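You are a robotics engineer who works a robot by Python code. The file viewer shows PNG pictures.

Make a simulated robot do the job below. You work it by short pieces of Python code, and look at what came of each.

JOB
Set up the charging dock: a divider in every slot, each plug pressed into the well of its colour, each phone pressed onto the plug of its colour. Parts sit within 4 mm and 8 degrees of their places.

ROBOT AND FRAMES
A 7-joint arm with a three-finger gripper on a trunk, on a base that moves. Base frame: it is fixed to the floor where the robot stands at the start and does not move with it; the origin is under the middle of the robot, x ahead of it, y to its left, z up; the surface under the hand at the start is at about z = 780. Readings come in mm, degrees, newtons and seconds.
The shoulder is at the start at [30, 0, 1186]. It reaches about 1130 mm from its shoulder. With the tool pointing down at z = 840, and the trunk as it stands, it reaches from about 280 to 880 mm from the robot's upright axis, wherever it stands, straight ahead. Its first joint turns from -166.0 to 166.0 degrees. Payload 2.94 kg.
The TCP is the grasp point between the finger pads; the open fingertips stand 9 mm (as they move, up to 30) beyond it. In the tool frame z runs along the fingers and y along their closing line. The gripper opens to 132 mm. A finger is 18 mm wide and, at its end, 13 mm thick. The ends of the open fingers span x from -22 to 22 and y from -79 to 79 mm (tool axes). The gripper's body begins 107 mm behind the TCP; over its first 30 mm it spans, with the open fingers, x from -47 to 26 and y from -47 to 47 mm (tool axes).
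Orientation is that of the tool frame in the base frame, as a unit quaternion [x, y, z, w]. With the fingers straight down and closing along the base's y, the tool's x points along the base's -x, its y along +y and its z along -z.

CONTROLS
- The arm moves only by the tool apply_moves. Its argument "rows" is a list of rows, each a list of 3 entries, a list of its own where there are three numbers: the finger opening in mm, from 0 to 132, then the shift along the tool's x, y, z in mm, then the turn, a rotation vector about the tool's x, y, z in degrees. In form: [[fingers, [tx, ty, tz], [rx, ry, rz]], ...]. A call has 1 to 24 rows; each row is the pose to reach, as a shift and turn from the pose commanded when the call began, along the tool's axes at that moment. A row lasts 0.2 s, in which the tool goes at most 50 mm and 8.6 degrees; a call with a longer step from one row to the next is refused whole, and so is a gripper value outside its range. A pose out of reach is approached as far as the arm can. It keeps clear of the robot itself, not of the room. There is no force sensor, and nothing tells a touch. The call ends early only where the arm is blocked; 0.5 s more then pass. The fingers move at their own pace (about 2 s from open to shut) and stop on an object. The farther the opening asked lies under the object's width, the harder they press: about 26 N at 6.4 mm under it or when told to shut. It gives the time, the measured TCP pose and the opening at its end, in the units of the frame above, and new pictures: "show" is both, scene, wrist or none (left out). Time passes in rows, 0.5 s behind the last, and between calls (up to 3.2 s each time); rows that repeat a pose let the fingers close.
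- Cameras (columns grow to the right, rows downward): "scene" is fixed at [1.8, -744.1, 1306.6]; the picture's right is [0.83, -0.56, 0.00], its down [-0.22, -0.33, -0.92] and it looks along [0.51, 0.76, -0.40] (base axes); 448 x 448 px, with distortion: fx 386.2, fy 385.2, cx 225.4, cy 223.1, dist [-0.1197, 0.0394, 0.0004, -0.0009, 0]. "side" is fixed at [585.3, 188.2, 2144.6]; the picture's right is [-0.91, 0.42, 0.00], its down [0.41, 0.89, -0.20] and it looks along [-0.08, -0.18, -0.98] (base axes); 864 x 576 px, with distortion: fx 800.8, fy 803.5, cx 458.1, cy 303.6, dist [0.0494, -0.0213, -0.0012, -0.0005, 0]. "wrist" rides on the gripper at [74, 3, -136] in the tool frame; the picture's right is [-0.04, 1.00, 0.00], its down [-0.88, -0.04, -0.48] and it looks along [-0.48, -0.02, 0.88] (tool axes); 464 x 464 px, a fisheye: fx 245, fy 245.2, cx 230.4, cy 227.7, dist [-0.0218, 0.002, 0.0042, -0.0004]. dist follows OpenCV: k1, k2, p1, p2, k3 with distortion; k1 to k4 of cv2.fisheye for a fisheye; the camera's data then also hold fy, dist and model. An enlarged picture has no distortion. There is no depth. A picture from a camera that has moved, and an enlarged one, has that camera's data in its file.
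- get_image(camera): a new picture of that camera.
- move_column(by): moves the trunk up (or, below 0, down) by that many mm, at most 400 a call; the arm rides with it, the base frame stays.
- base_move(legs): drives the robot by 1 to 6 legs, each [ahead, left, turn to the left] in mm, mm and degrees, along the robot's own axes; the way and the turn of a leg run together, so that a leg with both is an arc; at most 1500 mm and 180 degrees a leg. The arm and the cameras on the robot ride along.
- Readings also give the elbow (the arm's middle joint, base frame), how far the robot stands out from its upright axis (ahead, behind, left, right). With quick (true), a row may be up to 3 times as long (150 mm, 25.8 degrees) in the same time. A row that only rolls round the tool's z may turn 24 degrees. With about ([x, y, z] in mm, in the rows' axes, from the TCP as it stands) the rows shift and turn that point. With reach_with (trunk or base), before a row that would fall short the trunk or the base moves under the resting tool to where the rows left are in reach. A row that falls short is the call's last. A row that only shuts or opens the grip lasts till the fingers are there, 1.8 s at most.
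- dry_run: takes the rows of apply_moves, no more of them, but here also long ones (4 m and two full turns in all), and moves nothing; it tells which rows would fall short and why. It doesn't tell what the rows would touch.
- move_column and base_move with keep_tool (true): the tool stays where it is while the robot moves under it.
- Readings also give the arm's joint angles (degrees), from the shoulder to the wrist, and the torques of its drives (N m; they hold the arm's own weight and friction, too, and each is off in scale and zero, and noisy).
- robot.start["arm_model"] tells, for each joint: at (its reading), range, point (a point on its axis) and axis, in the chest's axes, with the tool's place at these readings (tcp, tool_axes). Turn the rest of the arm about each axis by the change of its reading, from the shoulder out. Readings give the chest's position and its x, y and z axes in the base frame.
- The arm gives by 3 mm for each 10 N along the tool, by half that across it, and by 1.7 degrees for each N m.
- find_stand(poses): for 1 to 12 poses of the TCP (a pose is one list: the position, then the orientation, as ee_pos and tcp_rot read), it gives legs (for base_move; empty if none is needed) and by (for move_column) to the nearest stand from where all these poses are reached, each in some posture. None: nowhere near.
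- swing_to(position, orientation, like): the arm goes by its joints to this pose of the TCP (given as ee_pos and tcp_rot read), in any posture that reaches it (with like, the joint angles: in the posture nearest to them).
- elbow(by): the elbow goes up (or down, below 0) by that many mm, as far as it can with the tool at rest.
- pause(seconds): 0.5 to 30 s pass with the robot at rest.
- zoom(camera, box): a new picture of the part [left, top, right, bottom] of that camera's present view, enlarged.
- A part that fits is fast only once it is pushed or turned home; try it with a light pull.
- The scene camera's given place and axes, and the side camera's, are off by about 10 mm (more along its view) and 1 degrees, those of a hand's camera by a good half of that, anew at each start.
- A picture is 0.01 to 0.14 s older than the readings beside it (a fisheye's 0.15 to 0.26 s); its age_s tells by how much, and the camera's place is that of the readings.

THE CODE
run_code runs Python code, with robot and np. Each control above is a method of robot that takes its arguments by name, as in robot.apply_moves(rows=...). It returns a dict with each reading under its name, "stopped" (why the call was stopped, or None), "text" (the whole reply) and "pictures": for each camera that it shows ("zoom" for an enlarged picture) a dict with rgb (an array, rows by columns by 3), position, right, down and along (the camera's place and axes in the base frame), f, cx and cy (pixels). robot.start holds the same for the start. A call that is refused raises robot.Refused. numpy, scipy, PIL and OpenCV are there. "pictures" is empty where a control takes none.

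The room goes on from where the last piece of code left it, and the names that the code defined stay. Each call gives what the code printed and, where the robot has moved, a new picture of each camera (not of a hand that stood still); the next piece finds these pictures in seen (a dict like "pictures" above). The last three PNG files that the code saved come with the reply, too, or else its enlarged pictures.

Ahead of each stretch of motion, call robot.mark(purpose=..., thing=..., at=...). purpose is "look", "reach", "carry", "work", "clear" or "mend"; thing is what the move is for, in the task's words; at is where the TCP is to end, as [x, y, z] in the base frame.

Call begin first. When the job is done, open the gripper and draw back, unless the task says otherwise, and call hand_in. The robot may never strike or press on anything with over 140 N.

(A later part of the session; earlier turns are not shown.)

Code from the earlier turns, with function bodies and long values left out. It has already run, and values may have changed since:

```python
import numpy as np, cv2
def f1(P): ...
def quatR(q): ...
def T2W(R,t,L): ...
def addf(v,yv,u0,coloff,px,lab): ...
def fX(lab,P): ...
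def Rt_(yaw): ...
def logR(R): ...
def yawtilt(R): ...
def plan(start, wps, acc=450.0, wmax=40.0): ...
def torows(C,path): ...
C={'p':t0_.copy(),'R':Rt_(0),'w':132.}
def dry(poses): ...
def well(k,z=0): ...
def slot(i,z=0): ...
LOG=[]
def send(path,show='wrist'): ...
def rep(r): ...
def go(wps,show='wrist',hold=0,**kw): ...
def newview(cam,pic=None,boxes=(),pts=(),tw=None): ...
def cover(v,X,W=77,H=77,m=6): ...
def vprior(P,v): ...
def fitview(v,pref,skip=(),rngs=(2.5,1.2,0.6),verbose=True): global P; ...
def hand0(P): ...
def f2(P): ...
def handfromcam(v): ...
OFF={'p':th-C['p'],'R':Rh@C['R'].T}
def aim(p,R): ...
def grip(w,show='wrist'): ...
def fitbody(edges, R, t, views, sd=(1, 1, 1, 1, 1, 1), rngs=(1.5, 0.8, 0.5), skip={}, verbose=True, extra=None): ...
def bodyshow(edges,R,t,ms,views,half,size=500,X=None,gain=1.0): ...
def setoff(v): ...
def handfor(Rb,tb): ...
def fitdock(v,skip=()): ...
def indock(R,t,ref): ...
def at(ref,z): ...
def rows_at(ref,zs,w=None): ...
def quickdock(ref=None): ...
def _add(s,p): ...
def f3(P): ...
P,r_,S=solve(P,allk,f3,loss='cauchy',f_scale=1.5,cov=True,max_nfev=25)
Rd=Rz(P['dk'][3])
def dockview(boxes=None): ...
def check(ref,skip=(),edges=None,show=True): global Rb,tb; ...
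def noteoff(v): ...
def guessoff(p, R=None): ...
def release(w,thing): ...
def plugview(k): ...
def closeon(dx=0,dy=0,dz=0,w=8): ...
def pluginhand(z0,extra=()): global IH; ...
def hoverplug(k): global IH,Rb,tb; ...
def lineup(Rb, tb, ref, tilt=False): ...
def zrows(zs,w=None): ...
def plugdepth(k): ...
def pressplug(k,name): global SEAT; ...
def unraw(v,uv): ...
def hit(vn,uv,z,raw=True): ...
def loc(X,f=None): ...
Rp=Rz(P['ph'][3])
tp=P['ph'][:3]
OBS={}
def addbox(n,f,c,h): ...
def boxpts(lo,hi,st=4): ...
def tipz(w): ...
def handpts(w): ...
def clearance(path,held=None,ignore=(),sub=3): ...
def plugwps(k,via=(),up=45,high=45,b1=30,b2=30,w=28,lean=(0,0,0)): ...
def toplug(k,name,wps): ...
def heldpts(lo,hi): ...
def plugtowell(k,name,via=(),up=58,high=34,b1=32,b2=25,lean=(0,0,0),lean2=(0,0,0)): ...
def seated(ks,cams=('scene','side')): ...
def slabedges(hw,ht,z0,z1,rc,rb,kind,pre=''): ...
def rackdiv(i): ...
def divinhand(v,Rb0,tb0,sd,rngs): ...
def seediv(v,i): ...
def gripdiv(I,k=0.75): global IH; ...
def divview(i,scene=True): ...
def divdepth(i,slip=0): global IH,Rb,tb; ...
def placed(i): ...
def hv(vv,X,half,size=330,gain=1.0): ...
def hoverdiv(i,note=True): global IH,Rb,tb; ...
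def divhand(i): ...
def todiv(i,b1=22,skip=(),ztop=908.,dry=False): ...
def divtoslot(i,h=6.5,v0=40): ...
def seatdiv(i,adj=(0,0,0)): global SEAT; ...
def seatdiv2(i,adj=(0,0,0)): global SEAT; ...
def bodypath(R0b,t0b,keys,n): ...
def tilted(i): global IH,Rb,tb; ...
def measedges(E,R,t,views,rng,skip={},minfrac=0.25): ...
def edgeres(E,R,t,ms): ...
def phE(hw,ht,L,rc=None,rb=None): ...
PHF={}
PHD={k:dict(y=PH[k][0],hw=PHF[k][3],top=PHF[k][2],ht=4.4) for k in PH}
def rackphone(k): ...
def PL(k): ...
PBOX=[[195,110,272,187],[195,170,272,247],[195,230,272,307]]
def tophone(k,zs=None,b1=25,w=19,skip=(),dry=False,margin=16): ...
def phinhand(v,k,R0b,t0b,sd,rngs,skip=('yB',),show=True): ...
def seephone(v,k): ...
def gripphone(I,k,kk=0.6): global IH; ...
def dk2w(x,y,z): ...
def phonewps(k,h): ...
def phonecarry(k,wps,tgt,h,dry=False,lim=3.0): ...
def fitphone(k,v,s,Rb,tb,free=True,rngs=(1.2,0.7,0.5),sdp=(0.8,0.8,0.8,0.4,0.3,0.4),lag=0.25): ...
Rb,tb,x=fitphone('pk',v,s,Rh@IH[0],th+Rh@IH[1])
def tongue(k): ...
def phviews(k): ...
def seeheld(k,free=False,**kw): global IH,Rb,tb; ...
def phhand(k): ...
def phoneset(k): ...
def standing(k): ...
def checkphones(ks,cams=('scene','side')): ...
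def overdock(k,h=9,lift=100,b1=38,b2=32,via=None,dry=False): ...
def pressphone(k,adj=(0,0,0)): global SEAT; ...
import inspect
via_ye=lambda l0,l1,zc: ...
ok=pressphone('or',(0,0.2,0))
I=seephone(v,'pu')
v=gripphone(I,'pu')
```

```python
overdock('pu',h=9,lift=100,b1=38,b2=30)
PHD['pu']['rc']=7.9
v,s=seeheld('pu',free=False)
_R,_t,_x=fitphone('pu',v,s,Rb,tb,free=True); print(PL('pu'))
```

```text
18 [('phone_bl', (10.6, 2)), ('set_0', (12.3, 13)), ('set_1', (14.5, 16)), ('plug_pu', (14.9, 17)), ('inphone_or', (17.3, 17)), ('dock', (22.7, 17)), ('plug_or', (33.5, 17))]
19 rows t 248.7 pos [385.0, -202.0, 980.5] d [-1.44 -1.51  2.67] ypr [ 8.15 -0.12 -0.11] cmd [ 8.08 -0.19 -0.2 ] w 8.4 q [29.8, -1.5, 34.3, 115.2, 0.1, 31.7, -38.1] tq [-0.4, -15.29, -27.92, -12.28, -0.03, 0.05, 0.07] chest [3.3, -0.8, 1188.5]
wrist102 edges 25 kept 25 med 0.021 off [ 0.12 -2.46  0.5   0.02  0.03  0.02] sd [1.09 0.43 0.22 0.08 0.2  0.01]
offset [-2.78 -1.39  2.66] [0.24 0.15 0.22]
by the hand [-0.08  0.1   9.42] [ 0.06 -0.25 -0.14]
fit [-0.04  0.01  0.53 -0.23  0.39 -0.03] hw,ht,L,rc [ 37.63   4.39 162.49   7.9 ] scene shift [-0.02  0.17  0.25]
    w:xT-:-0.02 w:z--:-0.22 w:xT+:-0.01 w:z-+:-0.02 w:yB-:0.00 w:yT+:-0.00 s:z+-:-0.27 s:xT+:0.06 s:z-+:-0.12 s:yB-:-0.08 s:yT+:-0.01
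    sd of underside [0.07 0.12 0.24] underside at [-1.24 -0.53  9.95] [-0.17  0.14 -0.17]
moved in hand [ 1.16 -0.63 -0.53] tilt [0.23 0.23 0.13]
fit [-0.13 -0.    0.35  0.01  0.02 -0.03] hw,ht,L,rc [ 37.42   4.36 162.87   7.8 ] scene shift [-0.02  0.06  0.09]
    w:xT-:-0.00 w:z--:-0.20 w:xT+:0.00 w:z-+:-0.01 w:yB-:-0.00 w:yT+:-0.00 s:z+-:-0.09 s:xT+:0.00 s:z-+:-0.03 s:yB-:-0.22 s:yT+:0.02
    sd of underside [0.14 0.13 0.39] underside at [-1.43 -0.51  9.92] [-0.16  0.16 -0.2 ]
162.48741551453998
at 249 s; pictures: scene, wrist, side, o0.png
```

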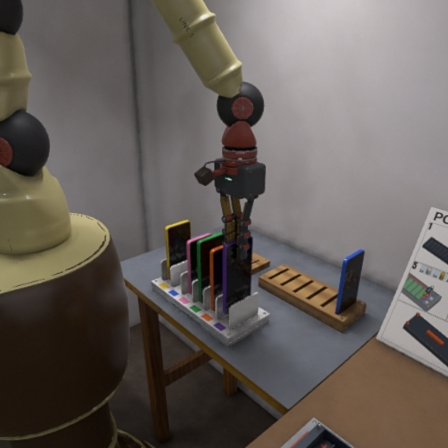

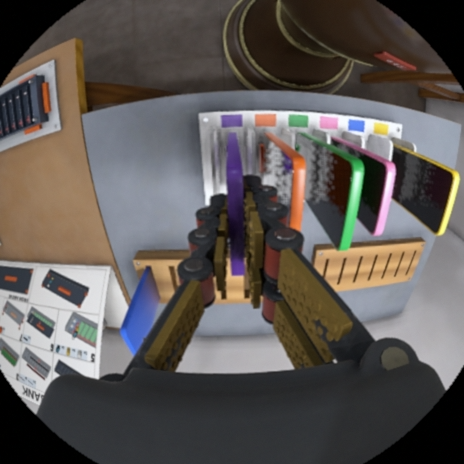

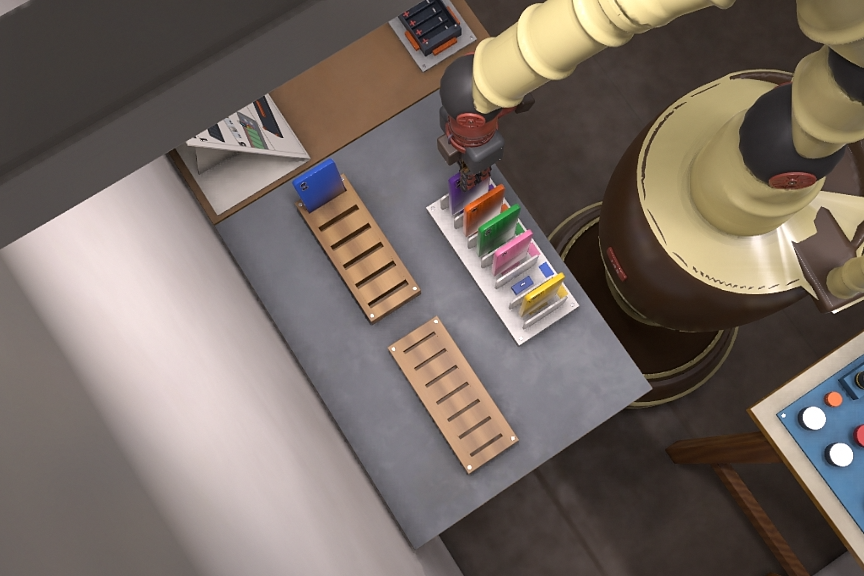

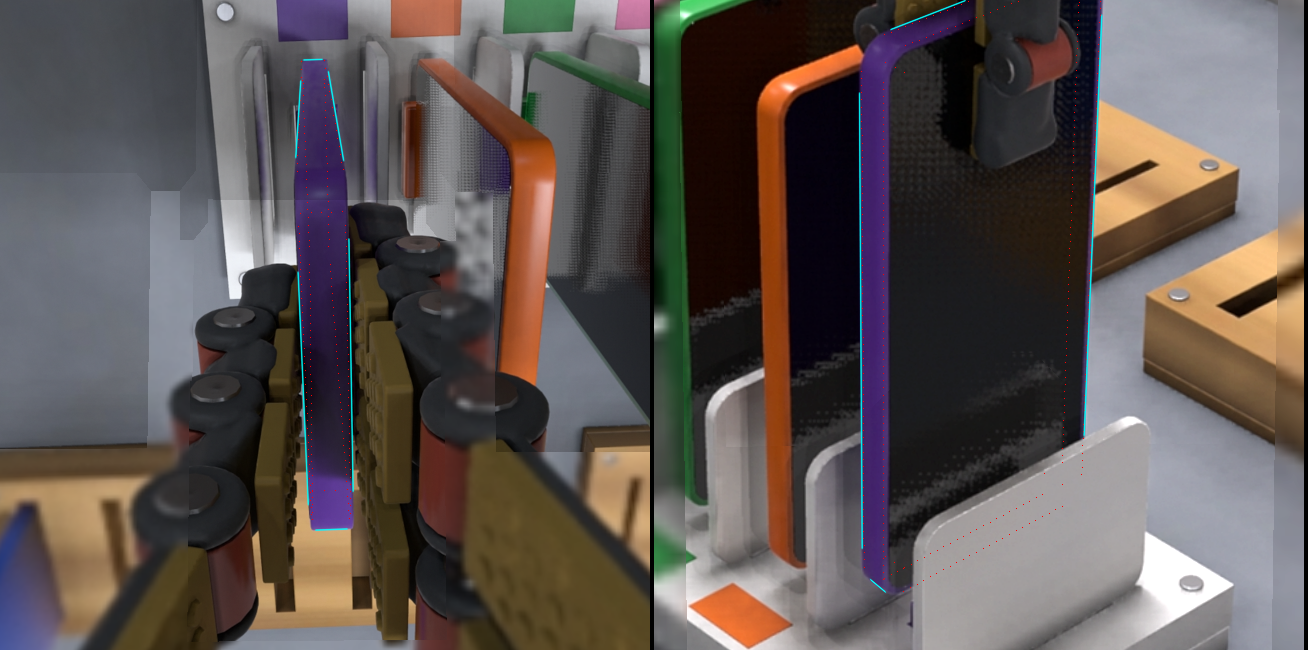

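```python
ok=pressphone('pu',(0.1,-0.15,0)); print(ok)
```

```text
wrist103 edges 24 kept 24 med 0.021 off [ 0.01 -1.09  0.34  0.03  0.06 -0.1 ] sd [1.05 0.4  0.2  0.08 0.21 0.01]
by the hand [ 0.29 -0.17 -4.92] [-0.29  0.31 -0.19] cmd z -4.600000000000023
body dx [-0.01  0.   -0.   -0.01  0.    0.02] sd [0.07 0.38 0.2  0.14 0.05 0.19]
   w03:xT-:0.02 w03:xT+:0.01 w03:yB-:0.01 w03:yT+:0.00
in hand [  0.63  -0.72 153.4 ] [0.24 0.23 0.11] at tips [ 0.14 -0.2  28.91]
seen [ 0.28 -0.17 -4.92] [-0.3   0.31 -0.18]
t 252.3 pos [386.7, -200.2, 963.3] d [-1.01 -0.28 -0.78] ypr [ 8.15 -0.24 -0.1 ] cmd [ 8.25 -0.19 -0.2 ] w 8.4 q [29.5, -0.4, 35.5, 114.9, -0.1, 29.6, -37.7] tq [0.24, -18.21, -29.75, -11.7, 0.18, 0.15, 0.02] chest [4.6, -1.0, 1187.1]
wrist104 edges 24 kept 24 med 0.019 off [ 0.1  -1.11  0.98 -0.11  0.08 -0.03] sd [1.05 0.4  0.2  0.08 0.21 0.02]
by the hand [ 0.33  0.02 -6.  ] [-0.38  0.26 -0.2 ] cmd z -3.7999999999999545
body dx [-0.07  0.01  0.05 -0.03  0.    0.08] sd [0.09 0.38 0.21 0.14 0.05 0.18]
   w04:xT-:-0.01 w04:xT+:0.00 w04:yB-:0.05 w04:yT+:0.01
in hand [  0.69  -0.71 153.35] [0.27 0.23 0.05] at tips [ 0.19 -0.13 28.86]
seen [ 0.26  0.03 -5.96] [-0.41  0.26 -0.12]
True
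at 252 s; pictures: scene, wrist, side, 1121_zoom.png, 1122_zoom.png, 1123_zoom.png
```

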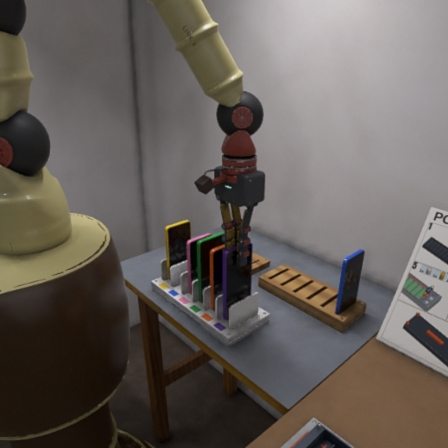

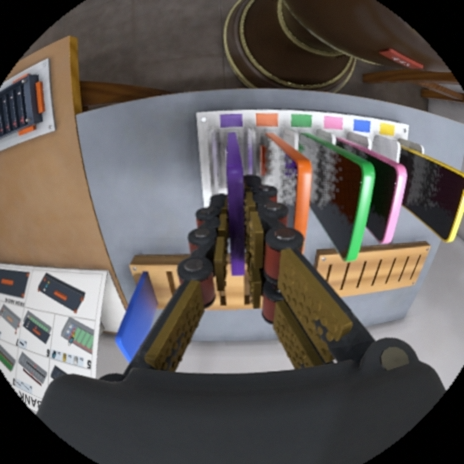

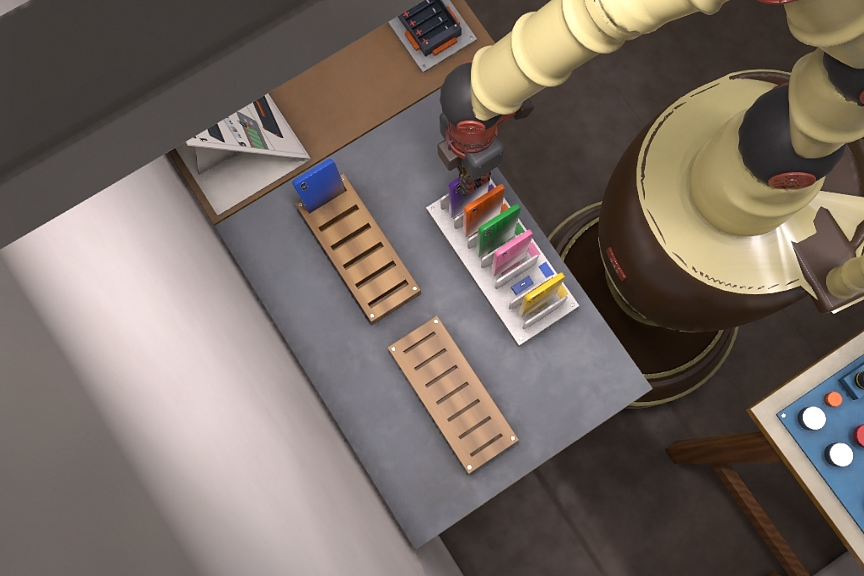

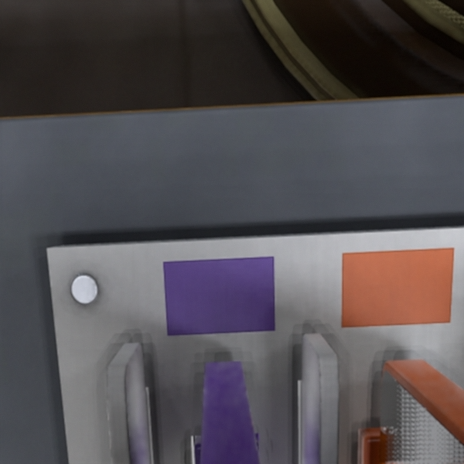

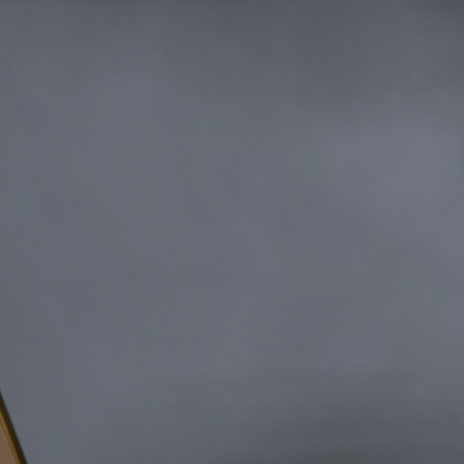

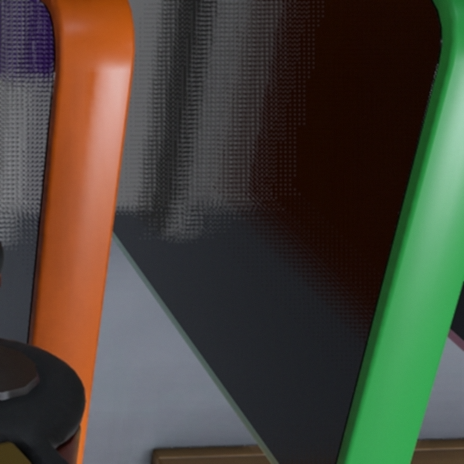

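```python
release(19,'purple phone'); phoneset('pu')
tophone('bl',zs=1032,b1=22,margin=20,dry=True)
tophone('bl',zs=1032,b1=22,margin=20,dry=True,skip=[n for n in OBS if n not in('poster','wall','phrack')])
print(OBS['poster'])
z=robot.zoom(camera='side',box=[170,60,400,240]); z=robot.zoom(camera='scene',box=[300,170,448,380])
```

```text
17 [('inphone_pu', (4.6, 3)), ('phone_bl', (4.6, 13)), ('inphone_or', (6.8, 0)), ('poster', (46.1, 16)), ('inphone_gr', (48.8, 1)), ('set_1', (75.3, 0)), ('set_0', (75.5, 0))]
17 [('poster', (46.1, 16)), ('phrack', (97.8, 16)), ('wall', (148.5, 16))]
(array([[ 0.99, -0.15,  0.  ],
       [ 0.15,  0.99,  0.  ],
       [ 0.  ,  0.  ,  1.  ]]), array([ 709.63, -502.7 ,  938.46]), array([ 98., 110., 160.]))
at 254 s; pictures: scene, wrist, side, 1126_zoom.png, 1127_zoom.png
```

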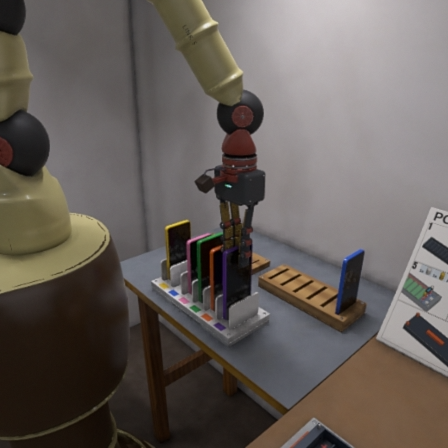

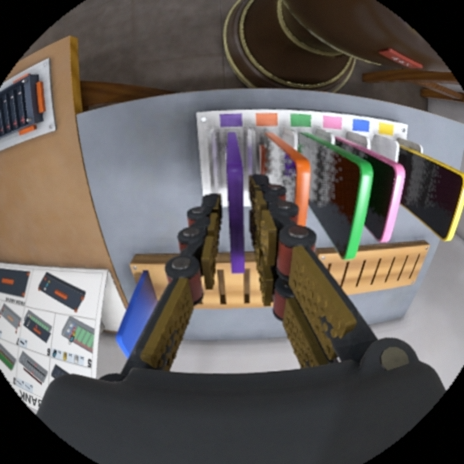

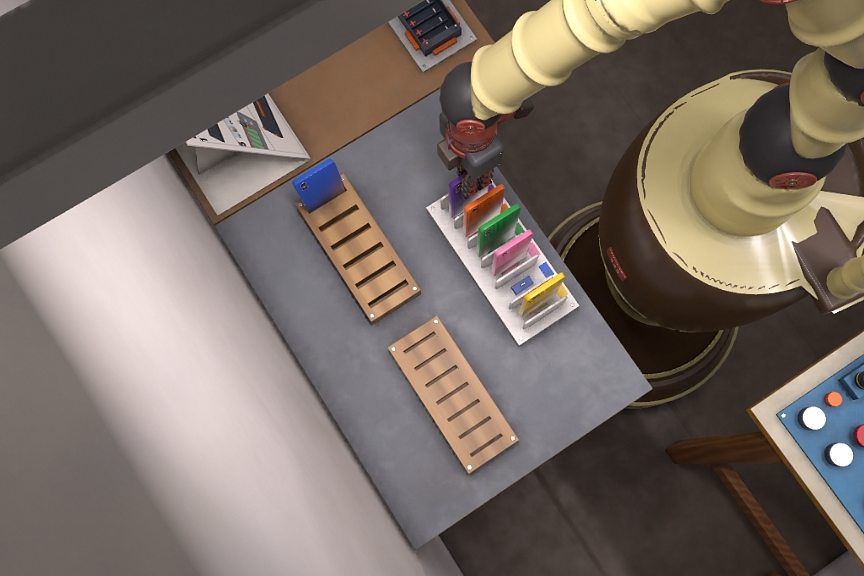

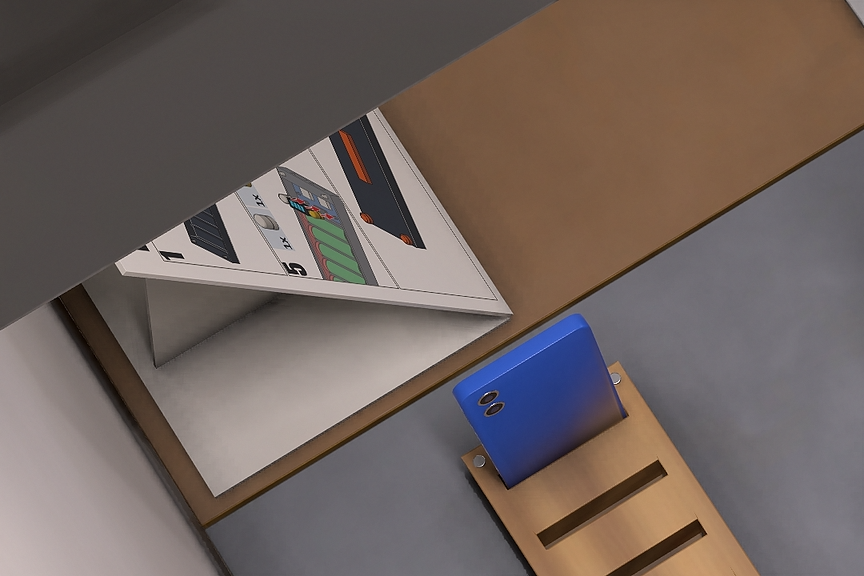

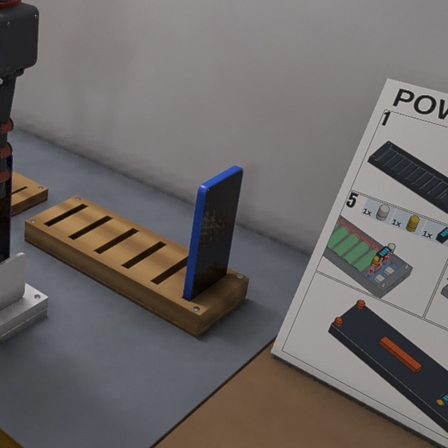

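```python
v=tophone('bl',zs=1032,b1=22,margin=20); I=seephone(v,'bl')
```

```text
17 [('inphone_pu', (4.6, 3)), ('phone_bl', (4.6, 13)), ('inphone_or', (6.8, 0)), ('poster', (46.1, 16)), ('inphone_gr', (48.8, 1)), ('set_1', (75.3, 0)), ('set_0', (75.5, 0))]
17 rows t 257.3 pos [604.9, -315.4, 935.9] d [-1.33 -0.82  1.41] ypr [ 8.15 -0.12 -0.11] cmd [ 8.16 -0.09 -0.26] w 19.4 q [28.9, 31.2, 25.4, 78.0, 0.0, 44.9, -37.1] tq [0.47, -27.09, -34.78, -13.96, 0.1, -0.01, 0.11] chest [5.6, -1.8, 1188.0]
body dx [-0.3  -0.67 -1.56  0.08 -0.14 -0.  ] sd [0.72 0.22 0.5  0.08 0.27 0.11]
   w05:xT-:-0.02 w05:z--:-0.04 w05:xT+:-0.03 w05:z-+:-0.02 w05:yT+:-0.00
in hand [  0.3   -0.67 151.6 ] [-0.08 -0.14  0.  ] at tips [ 0.6  -0.83 29.86]
offset [-2.35 -0.64  2.76] [-0.04  0.4   0.21]
at 257 s; pictures: scene, wrist, side, o0.png
```

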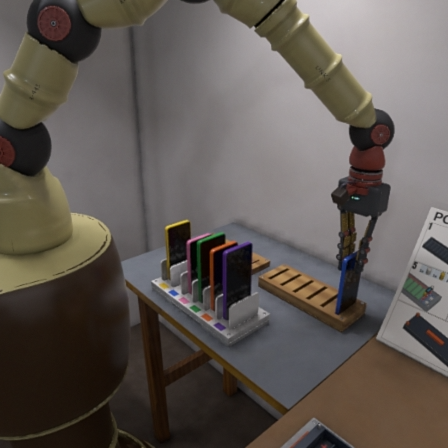

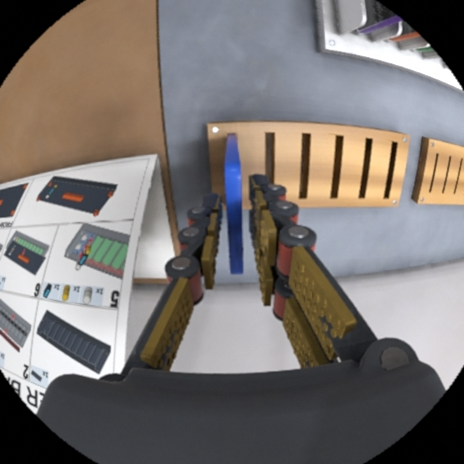

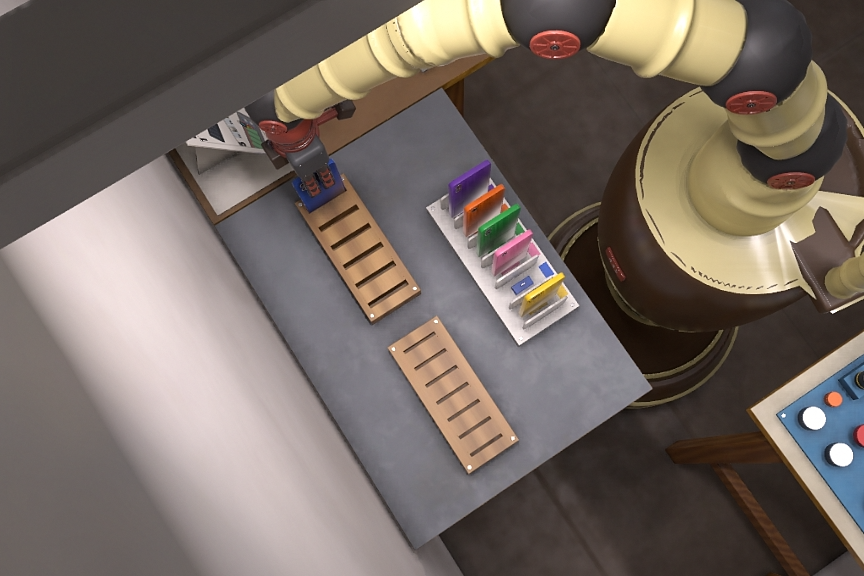

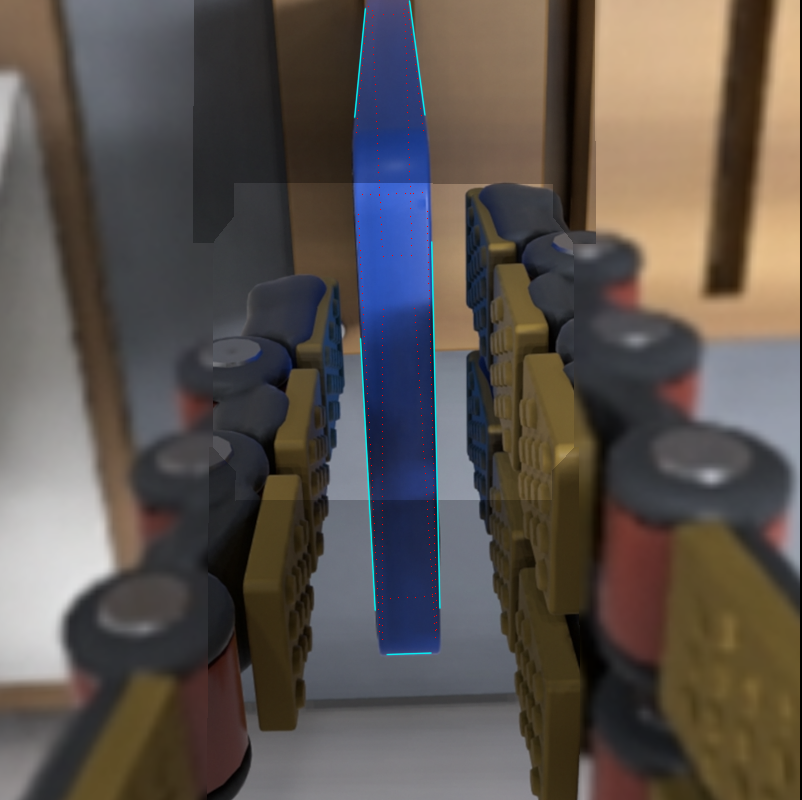

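```python
robot.mark(purpose='reach',thing='blue phone',at=[float(x) for x in C['p']+OFF['p']])
v=gripphone(I,'bl')
via_bl=lambda l0,l1,zc:[dict(p=np.r_[dk2w(100,l1[1],0)[:2],zc],b=48)]
overdock('bl',h=9,lift=100,b1=38,b2=30,via=via_bl,dry=True)
```

```text
t 258.5 pos [605.2, -316.1, 936.3] d [-1.1  -1.02  1.81] ypr [8.15 0.   0.  ] cmd [ 8.16 -0.09 -0.26] w 8.5 q [28.9, 31.5, 25.3, 77.7, 0.1, 45.3, -37.3] tq [0.22, -27.73, -35.19, -14.35, 0.01, 0.04, 0.03] chest [5.7, -1.8, 1188.0]
body dx [ 0.44 -0.08  0.18 -0.08 -0.   -0.06] sd [0.45 0.25 0.45 0.09 0.14 0.1 ]
   w06:xT-:-0.05 w06:z--:-0.01 w06:xT+:-0.01 w06:z-+:-0.04 w06:yT+:0.01
in hand [ -0.14  -0.08 151.42] [ 0.01 -0.15  0.06] at tips [ 0.18 -0.06 29.68]
23 [('set_4', (14.0, 18)), ('set_5', (14.4, 22)), ('plug_bl', (14.9, 22)), ('inphone_ye', (18.5, 22)), ('inphone_pk', (19.5, 22)), ('dock', (22.8, 22)), ('plug_pk', (32.9, 22))]
[[ 202.  202.  202.  202.  202.  200.  196.  188.  176.  162.  148.  133.  119.  104.   82.   53.   24.    7.    1.    0.    0.    0.    0.]
 [-250. -250. -250. -250. -250. -246. -234. -209. -173. -130.  -86.  -42.    0.   33.   53.   61.   63.   63.   63.   63.   63.   63.   63.]
 [ -17.  -10.   -1.   11.   33.   59.   75.   81.   82.   82.   82.   82.   82.   82.   82.   82.   80.   71.   52.   36.   28.   24.   23.]]
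at 259 s; pictures: scene, wrist, side, o0.png
```

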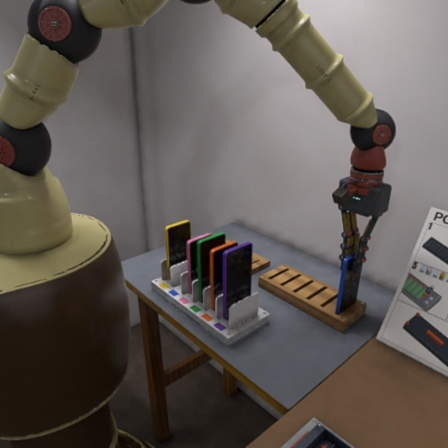

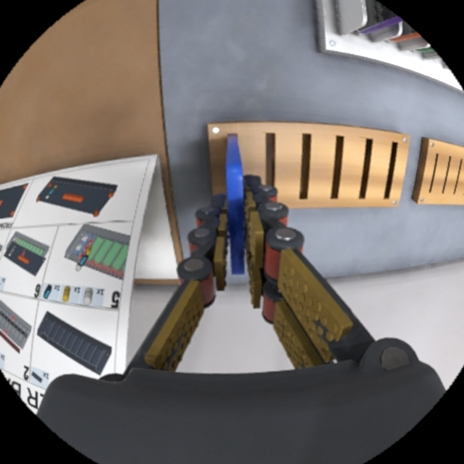

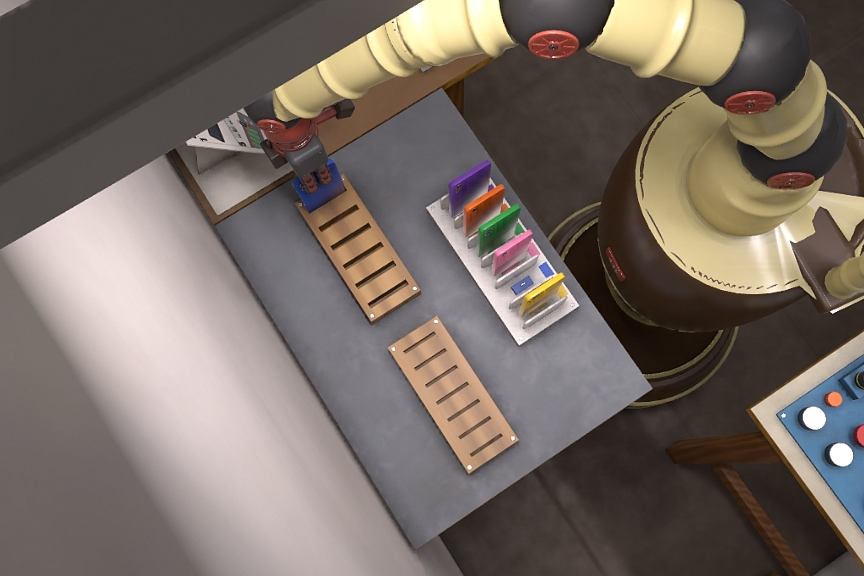

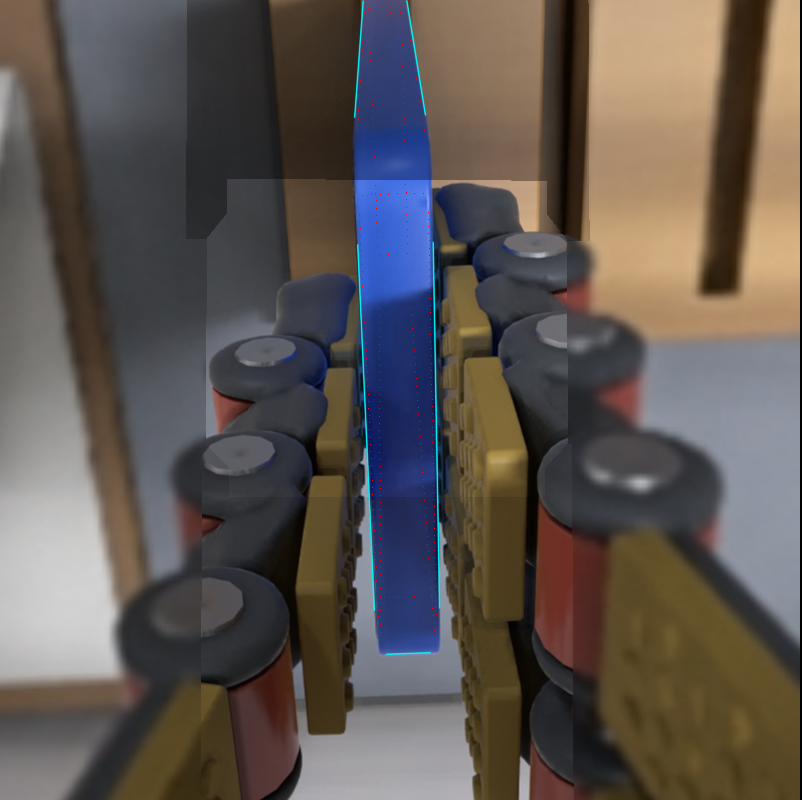

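```python
via_bl=lambda l0,l1,zc:[dict(p=np.r_[dk2w(108,l1[1],0)[:2],zc],b=48)]
overdock('bl',h=9,lift=100,b1=38,b2=30,via=via_bl)
PHD['bl']['rc']=7.9
v,s=seeheld('bl',free=False)
_R,_t,_x=fitphone('bl',v,s,Rb,tb,free=True); print(PL('bl'))
```

```text
23 [('set_4', (14.0, 18)), ('set_5', (14.4, 22)), ('plug_bl', (14.9, 22)), ('inphone_ye', (18.5, 22)), ('inphone_pk', (19.5, 22)), ('dock', (22.8, 22)), ('plug_pk', (32.9, 22))]
24 rows t 264.2 pos [362.0, -35.7, 977.5] d [-0.09 -1.    2.  ] ypr [ 8.26 -0.11  0.01] cmd [ 8.26 -0.04 -0.14] w 0.0 q [6.3, -11.0, 37.7, 124.6, 0.0, 28.5, -14.5] tq [0.68, -11.15, -24.14, -10.74, 0.11, -0.03, 0.03] chest [3.5, 0.1, 1187.5]
wrist107 edges 26 kept 26 med 0.015 off [-0.15  1.04  0.18  0.02 -0.05 -0.03] sd [1.15 0.3  0.14 0.05 0.22 0.01]
offset [-2.26 -0.27  2.2 ] [0.02 0.26 0.04]
by the hand [-0.5   0.52  9.14] [ 0.01 -0.03 -0.1 ]
fit [-0.   -0.41 -0.02 -0.    0.01 -0.48] hw,ht,L,rc [ 37.45   4.4  159.73   7.9 ] scene shift [0. 0. 0.]
    w:xT+:-0.00
    sd of underside [1.16 1.11 0.8 ] underside at [-0.42  0.16  9.12] [ 0.01 -0.02 -0.59]
moved in hand [ 0.02 -0.41  0.02] tilt [ 0.01 -0.14  0.54]
fit [ 0.   -0.   -0.   -0.    0.   -0.02] hw,ht,L,rc [ 37.45   4.4  159.73   7.9 ] scene shift [0. 0. 0.]
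    w:xT+:-0.00
    sd of underside [1.16 1.12 2.15] underside at [-0.42  0.15  9.12] [ 0.01 -0.02 -0.61]
159.73435422777897
at 264 s; pictures: scene, wrist, side, o0.png
```

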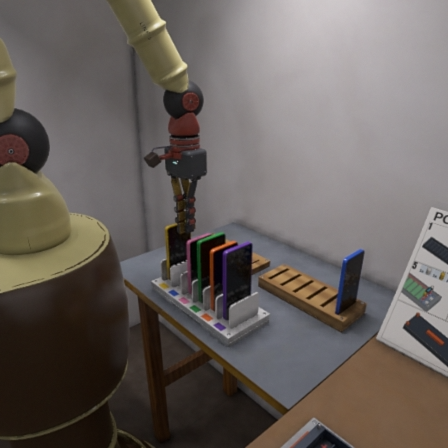

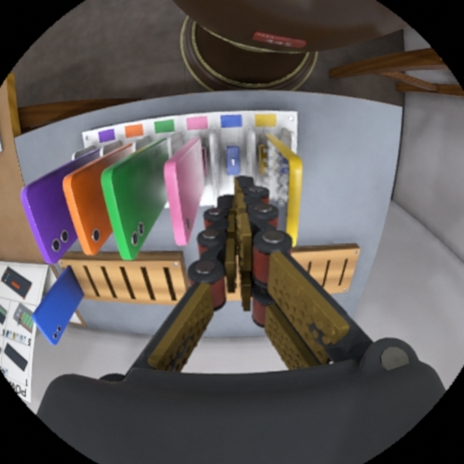

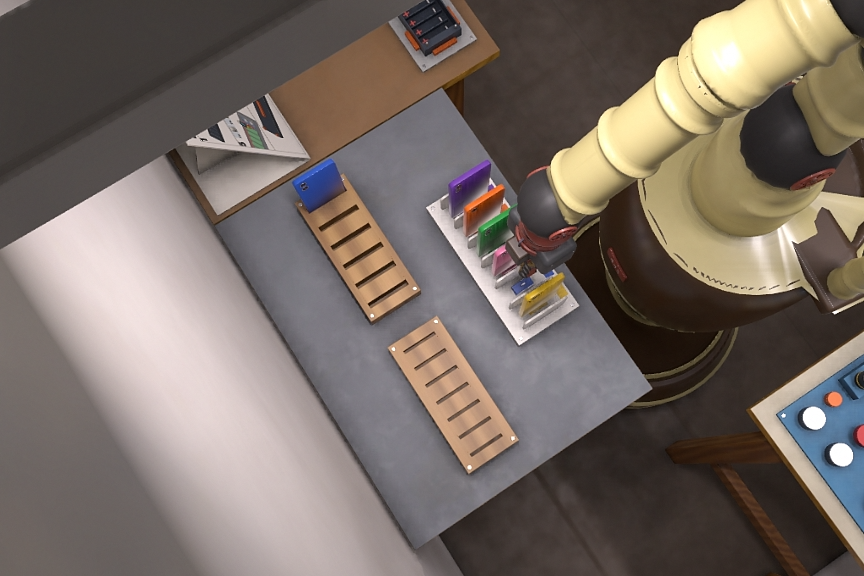

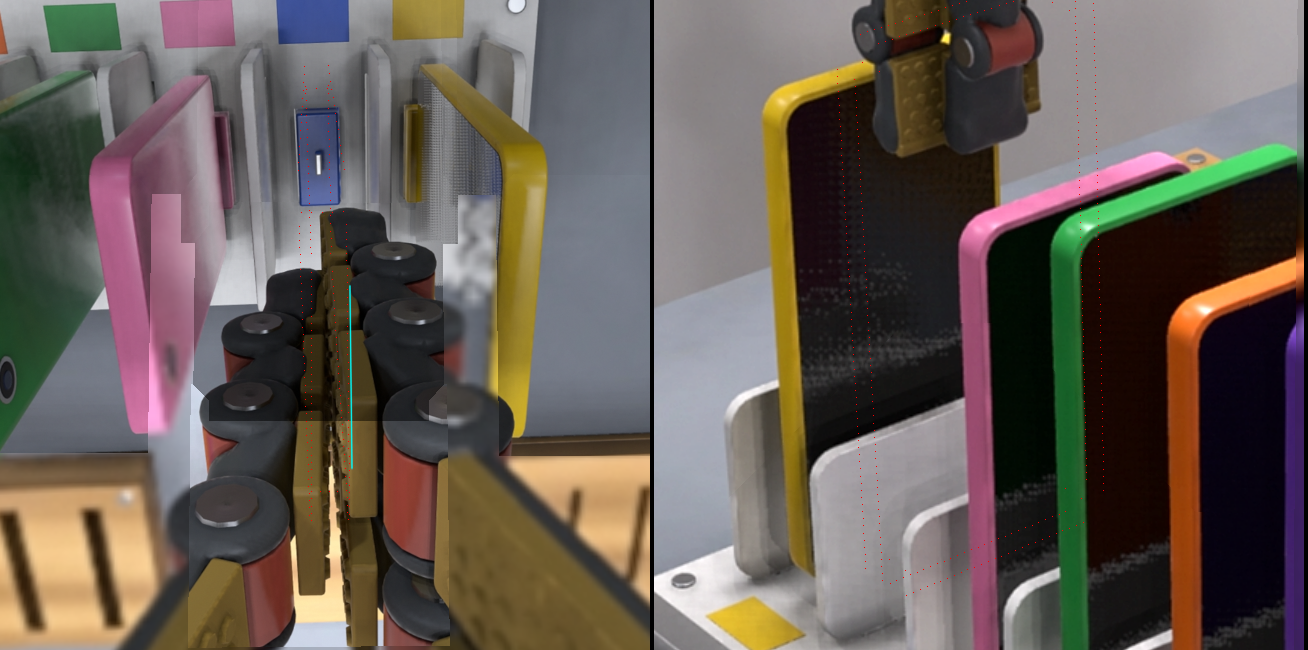

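```python
k='bl'; d=PHD[k]
pts=[[rackphone(k)+Rp@[x,y,z] for x in(-45,45) for y in (-12,12) for z in (15,165)]]
vs=[newview(c,None,pts=pts) for c in ('scene','side')]
E=phE(d['hw'],d['ht'],PL(k),7.9)
R,t,ms=fitbody(E,Rp,rackphone(k),vs,sd=(1,0.7,2,1.5,1,1),rngs=(3,1.5,0.8),skip={v:('xB','yB') for v in vs})
print('blue in rack: underside',Rp.T@(t-rackphone(k)),'tilt',logR(Rp.T@R)); print(PHF.get('bl'))
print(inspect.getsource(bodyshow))
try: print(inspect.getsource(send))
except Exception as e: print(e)
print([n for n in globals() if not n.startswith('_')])
```

```text
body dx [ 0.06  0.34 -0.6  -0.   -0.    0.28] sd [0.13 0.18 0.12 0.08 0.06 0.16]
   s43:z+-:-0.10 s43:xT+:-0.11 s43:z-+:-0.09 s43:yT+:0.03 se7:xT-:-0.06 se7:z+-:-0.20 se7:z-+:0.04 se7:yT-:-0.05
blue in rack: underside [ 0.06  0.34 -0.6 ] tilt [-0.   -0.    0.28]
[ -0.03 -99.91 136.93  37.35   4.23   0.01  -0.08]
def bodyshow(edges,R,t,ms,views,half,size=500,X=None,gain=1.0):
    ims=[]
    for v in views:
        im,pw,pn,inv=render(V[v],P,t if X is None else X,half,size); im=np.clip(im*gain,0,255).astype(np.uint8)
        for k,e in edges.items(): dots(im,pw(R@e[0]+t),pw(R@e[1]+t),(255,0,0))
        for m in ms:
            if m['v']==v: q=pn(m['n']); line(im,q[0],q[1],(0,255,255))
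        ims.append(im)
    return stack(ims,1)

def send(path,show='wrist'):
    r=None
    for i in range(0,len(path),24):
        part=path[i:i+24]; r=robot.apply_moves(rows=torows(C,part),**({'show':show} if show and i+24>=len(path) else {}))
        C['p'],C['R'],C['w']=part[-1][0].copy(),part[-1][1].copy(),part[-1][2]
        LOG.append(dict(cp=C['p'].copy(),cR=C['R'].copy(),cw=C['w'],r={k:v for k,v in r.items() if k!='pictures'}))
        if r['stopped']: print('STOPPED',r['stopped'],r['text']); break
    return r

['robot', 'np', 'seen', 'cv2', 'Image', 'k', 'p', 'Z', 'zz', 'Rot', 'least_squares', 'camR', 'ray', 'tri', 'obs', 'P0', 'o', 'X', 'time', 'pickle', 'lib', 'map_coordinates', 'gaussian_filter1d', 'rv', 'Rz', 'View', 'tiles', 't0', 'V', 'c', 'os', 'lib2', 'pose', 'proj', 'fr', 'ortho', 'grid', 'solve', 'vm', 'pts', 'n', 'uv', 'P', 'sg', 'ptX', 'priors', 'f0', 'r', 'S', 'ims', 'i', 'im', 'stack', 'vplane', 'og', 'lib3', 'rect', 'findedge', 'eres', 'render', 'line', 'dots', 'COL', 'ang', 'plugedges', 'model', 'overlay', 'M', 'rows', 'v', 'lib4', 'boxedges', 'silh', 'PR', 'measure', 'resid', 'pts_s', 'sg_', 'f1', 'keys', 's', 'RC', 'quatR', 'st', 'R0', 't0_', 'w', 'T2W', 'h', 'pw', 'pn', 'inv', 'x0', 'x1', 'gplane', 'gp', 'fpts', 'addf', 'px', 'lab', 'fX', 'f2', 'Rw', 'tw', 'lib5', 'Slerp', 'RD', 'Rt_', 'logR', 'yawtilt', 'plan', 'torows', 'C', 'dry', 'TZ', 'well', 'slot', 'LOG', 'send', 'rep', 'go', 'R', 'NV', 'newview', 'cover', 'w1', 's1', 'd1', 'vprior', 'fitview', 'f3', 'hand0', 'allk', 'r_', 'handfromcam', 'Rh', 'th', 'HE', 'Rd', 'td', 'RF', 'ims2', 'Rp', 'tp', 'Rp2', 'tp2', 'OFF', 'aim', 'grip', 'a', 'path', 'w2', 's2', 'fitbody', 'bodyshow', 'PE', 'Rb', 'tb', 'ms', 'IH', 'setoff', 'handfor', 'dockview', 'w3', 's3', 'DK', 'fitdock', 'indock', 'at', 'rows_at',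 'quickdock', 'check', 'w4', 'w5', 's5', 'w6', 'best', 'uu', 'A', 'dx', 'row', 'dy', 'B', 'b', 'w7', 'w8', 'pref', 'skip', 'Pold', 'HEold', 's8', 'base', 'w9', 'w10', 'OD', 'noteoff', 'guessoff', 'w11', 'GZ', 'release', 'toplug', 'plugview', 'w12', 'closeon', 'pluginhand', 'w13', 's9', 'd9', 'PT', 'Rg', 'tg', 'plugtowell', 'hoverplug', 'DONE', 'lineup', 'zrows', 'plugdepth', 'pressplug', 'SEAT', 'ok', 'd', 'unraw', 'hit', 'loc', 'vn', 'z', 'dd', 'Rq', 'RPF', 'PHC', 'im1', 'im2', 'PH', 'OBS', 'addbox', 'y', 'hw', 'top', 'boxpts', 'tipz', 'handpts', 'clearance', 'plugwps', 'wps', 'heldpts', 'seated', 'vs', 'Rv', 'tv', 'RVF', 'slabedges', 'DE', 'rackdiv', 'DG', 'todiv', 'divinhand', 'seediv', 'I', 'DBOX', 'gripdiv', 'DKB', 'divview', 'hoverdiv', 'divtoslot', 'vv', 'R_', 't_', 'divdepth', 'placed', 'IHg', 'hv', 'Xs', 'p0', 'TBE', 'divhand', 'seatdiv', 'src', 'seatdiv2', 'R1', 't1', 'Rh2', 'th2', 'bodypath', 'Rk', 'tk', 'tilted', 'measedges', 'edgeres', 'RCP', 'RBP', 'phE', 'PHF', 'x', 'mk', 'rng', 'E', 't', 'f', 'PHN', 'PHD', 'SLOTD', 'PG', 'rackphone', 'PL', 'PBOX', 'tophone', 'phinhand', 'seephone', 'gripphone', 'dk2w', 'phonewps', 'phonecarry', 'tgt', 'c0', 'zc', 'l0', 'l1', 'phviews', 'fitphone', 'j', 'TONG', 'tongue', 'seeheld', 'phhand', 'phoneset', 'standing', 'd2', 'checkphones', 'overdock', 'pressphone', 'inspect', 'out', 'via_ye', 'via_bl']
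at 264 s; pictures: 1158_zoom.png, 1159_zoom.png, 1161_zoom.png
```

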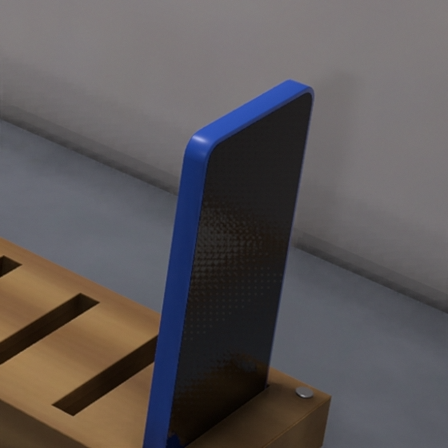

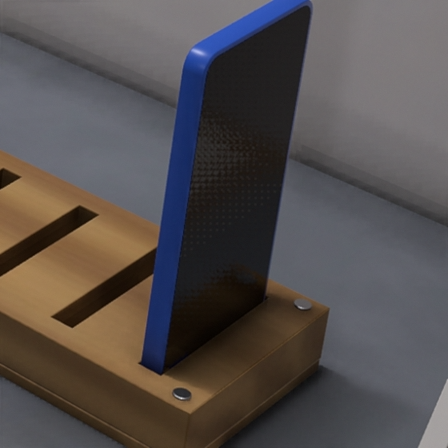

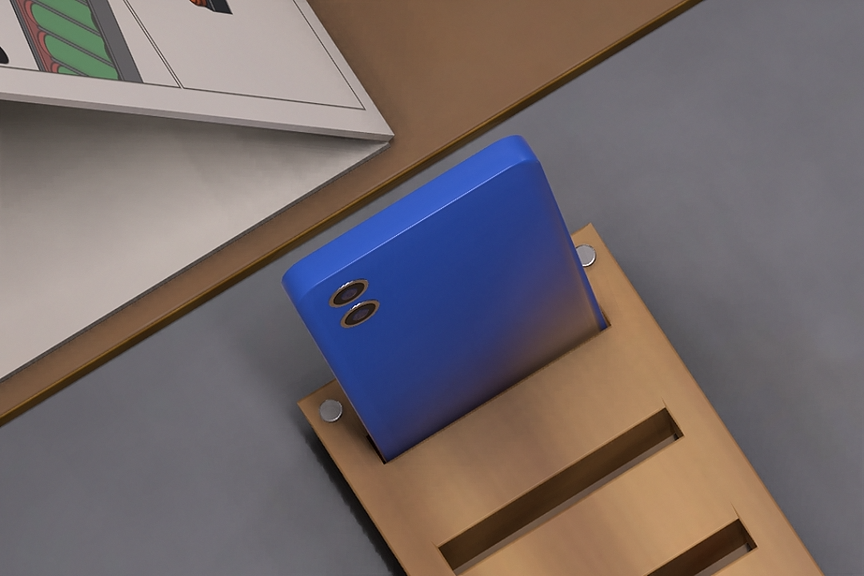

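```python
from PIL import Image
a=robot.zoom(camera='side',box=[250,140,394,236])['pictures']['zoom']['rgb']
b=robot.zoom(camera='scene',box=[310,245,395,330])['pictures']['zoom']['rgb']
c=robot.zoom(camera='wrist',box=[25,250,125,350])['pictures']['zoom']['rgb']
```

```text
at 264 s; pictures: 1162_zoom.png, 1163_zoom.png, 1164_zoom.png
```

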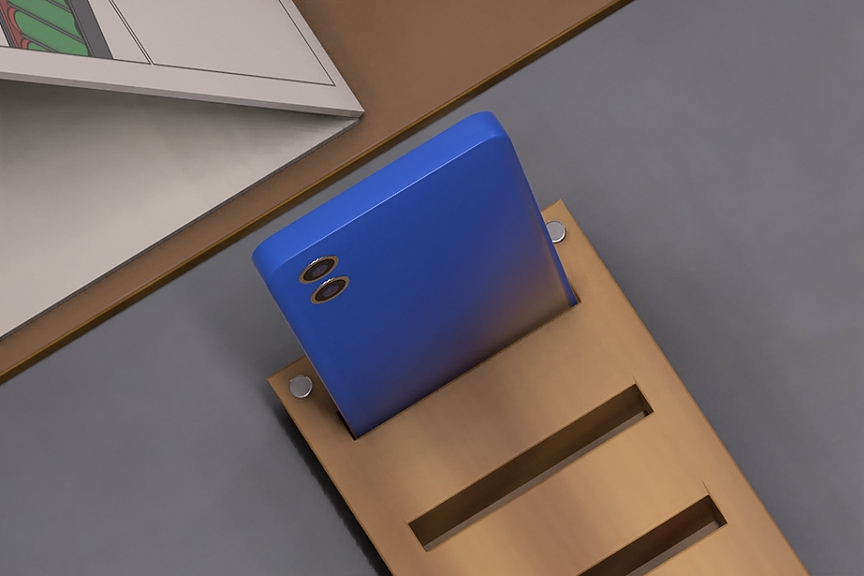

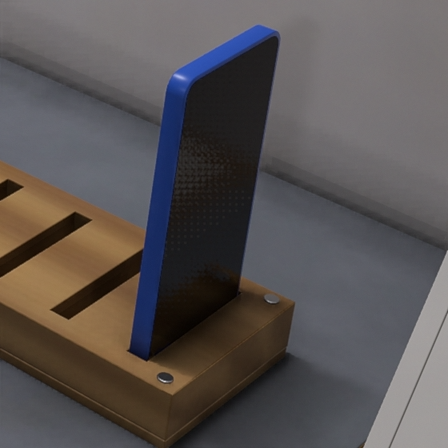

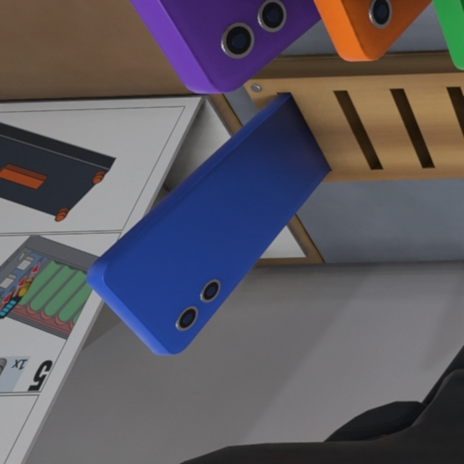

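```python
k='bl'; addbox('phone_bl',P['ph'],[0,PHD[k]['y'],PHD[k]['top']/2],[PHD[k]['hw'],4.5,PHD[k]['top']/2])
print(OBS['phone_bl'], rackphone(k), tp, LOG[-1]['r']['text'][:600])
PG=46.0
R=Rt_(P['ph'][3]); top=tp[2]+PHD[k]['top']; tgt=np.r_[rackphone(k)[:2],top-PG+28.3]; OFFsave={q:OFF[q].copy() for q in OFF}
guessoff(tgt,R); a=aim(tgt,R); print(OFF['p'])
wps=[dict(p=np.r_[C['p'][:2],1028],w=8,b=30),dict(p=np.r_[a['p'][:2],top+29+26],R=a['R'],w=19,b=24),dict(**a,v=90)]
path=plan((C['p'],C['R'],C['w']),wps); print(len(path),clearance(path)); print(np.array([np.r_[Rd.T@(q[0]+OFF['p']-P['dk'][:3]),q[2]] for q in path]).round(0).T)
```

```text
(array([[ 0.99, -0.15,  0.  ],
       [ 0.15,  0.99,  0.  ],
       [ 0.  ,  0.  ,  1.  ]]), array([ 603.34, -316.18,  876.92]), array([37.45,  4.5 , 68.47])) [ 603.34 -316.18  785.66] [ 588.79 -217.25  808.46] time: 264.2
ee_pos: [362.0, -35.7, 977.5]
tcp_rot: [-0.072, 0.997, -0.001, 0.0]
width: 0.0
joint angles: [6.3, -11.0, 37.7, 124.6, 0.0, 28.5, -14.5]
joint torques: [0.68, -11.15, -24.14, -10.74, 0.11, -0.03, 0.03]
elbow: [122.3, -10.6, 1590.0]
joints allow a turn about the tool's z of: [180.0, -150.0]
trunk travel left (down, up): [-250.0, 290.0]
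robot x, y, heading: [1.0, -1.4, -0.2]
stands out: [417.0, 270.0, 275.0, 270.0]
chest position: [3.5, 0.1, 1187.5]
chest axes: [[1.0, 0.0, -0.0026], [0.0, 1.0, -0.0007], [0.0026, 0.0007, 1.0]]
[-2.89 -1.62  1.21]
19 [('phone_bl', (4.8, 14)), ('inphone_ye', (22.8, 0)), ('inphone_pk', (23.2, 0)), ('inphone_gr', (25.9, 6)), ('inphone_or', (34.9, 7)), ('inphone_pu', (41.2, 7)), ('poster', (46.1, 18))]
[[  -1.   -1.    0.    5.   17.   36.   59.   84.  108.  133.  157.  178.  191.  198.  200.  200.  200.  200.  200.]
 [  62.   62.   60.   52.   34.    5.  -31.  -69. -108. -146. -183. -215. -237. -247. -250. -250. -250. -250. -250.]
 [ 175.  185.  204.  218.  223.  221.  218.  214.  211.  208.  204.  201.  197.  185.  169.  151.  135.  126.  125.]
 [   0.    2.    5.    7.    9.   10.   11.   13.   14.   15.   17.   18.   19.   19.   19.   19.   19.   19.   19.]]
at 264 s; pictures: none, as the robot has not moved
```

```python
robot.mark(purpose='mend',thing='blue phone',at=[float(x) for x in tgt])
go(wps,show=None)
v=newview('wrist',None,boxes=PBOX); I=seephone(v,'bl')
```

```text
19 rows t 268.9 pos [603.5, -314.8, 929.0] d [-2.74 -0.23  2.52] ypr [ 8.15 -0.12 -0.11] cmd [ 8.16 -0.09 -0.26] w 18.7 q [28.8, 31.2, 26.8, 77.0, 0.0, 44.5, -37.0] tq [0.45, -27.74, -34.72, -13.85, 0.07, 0.1, 0.07] chest [6.3, -0.7, 1187.6]
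body dx [ 1.31  1.51  0.88  0.16 -0.04  0.09] sd [0.73 0.2  0.79 0.07 0.24 0.19]
   w08:xT-:-0.08 w08:z--:0.05 w08:xT+:-0.08 w08:z-+:0.19 w08:yT+:0.01
in hand [ -1.31   1.51 141.15] [-0.16 -0.04 -0.09] at tips [-1.23  1.19 27.42]
offset [-3.93 -2.89  0.33] [-0.11  0.29  0.13]
at 269 s; pictures: scene, wrist, side, o0.png
```

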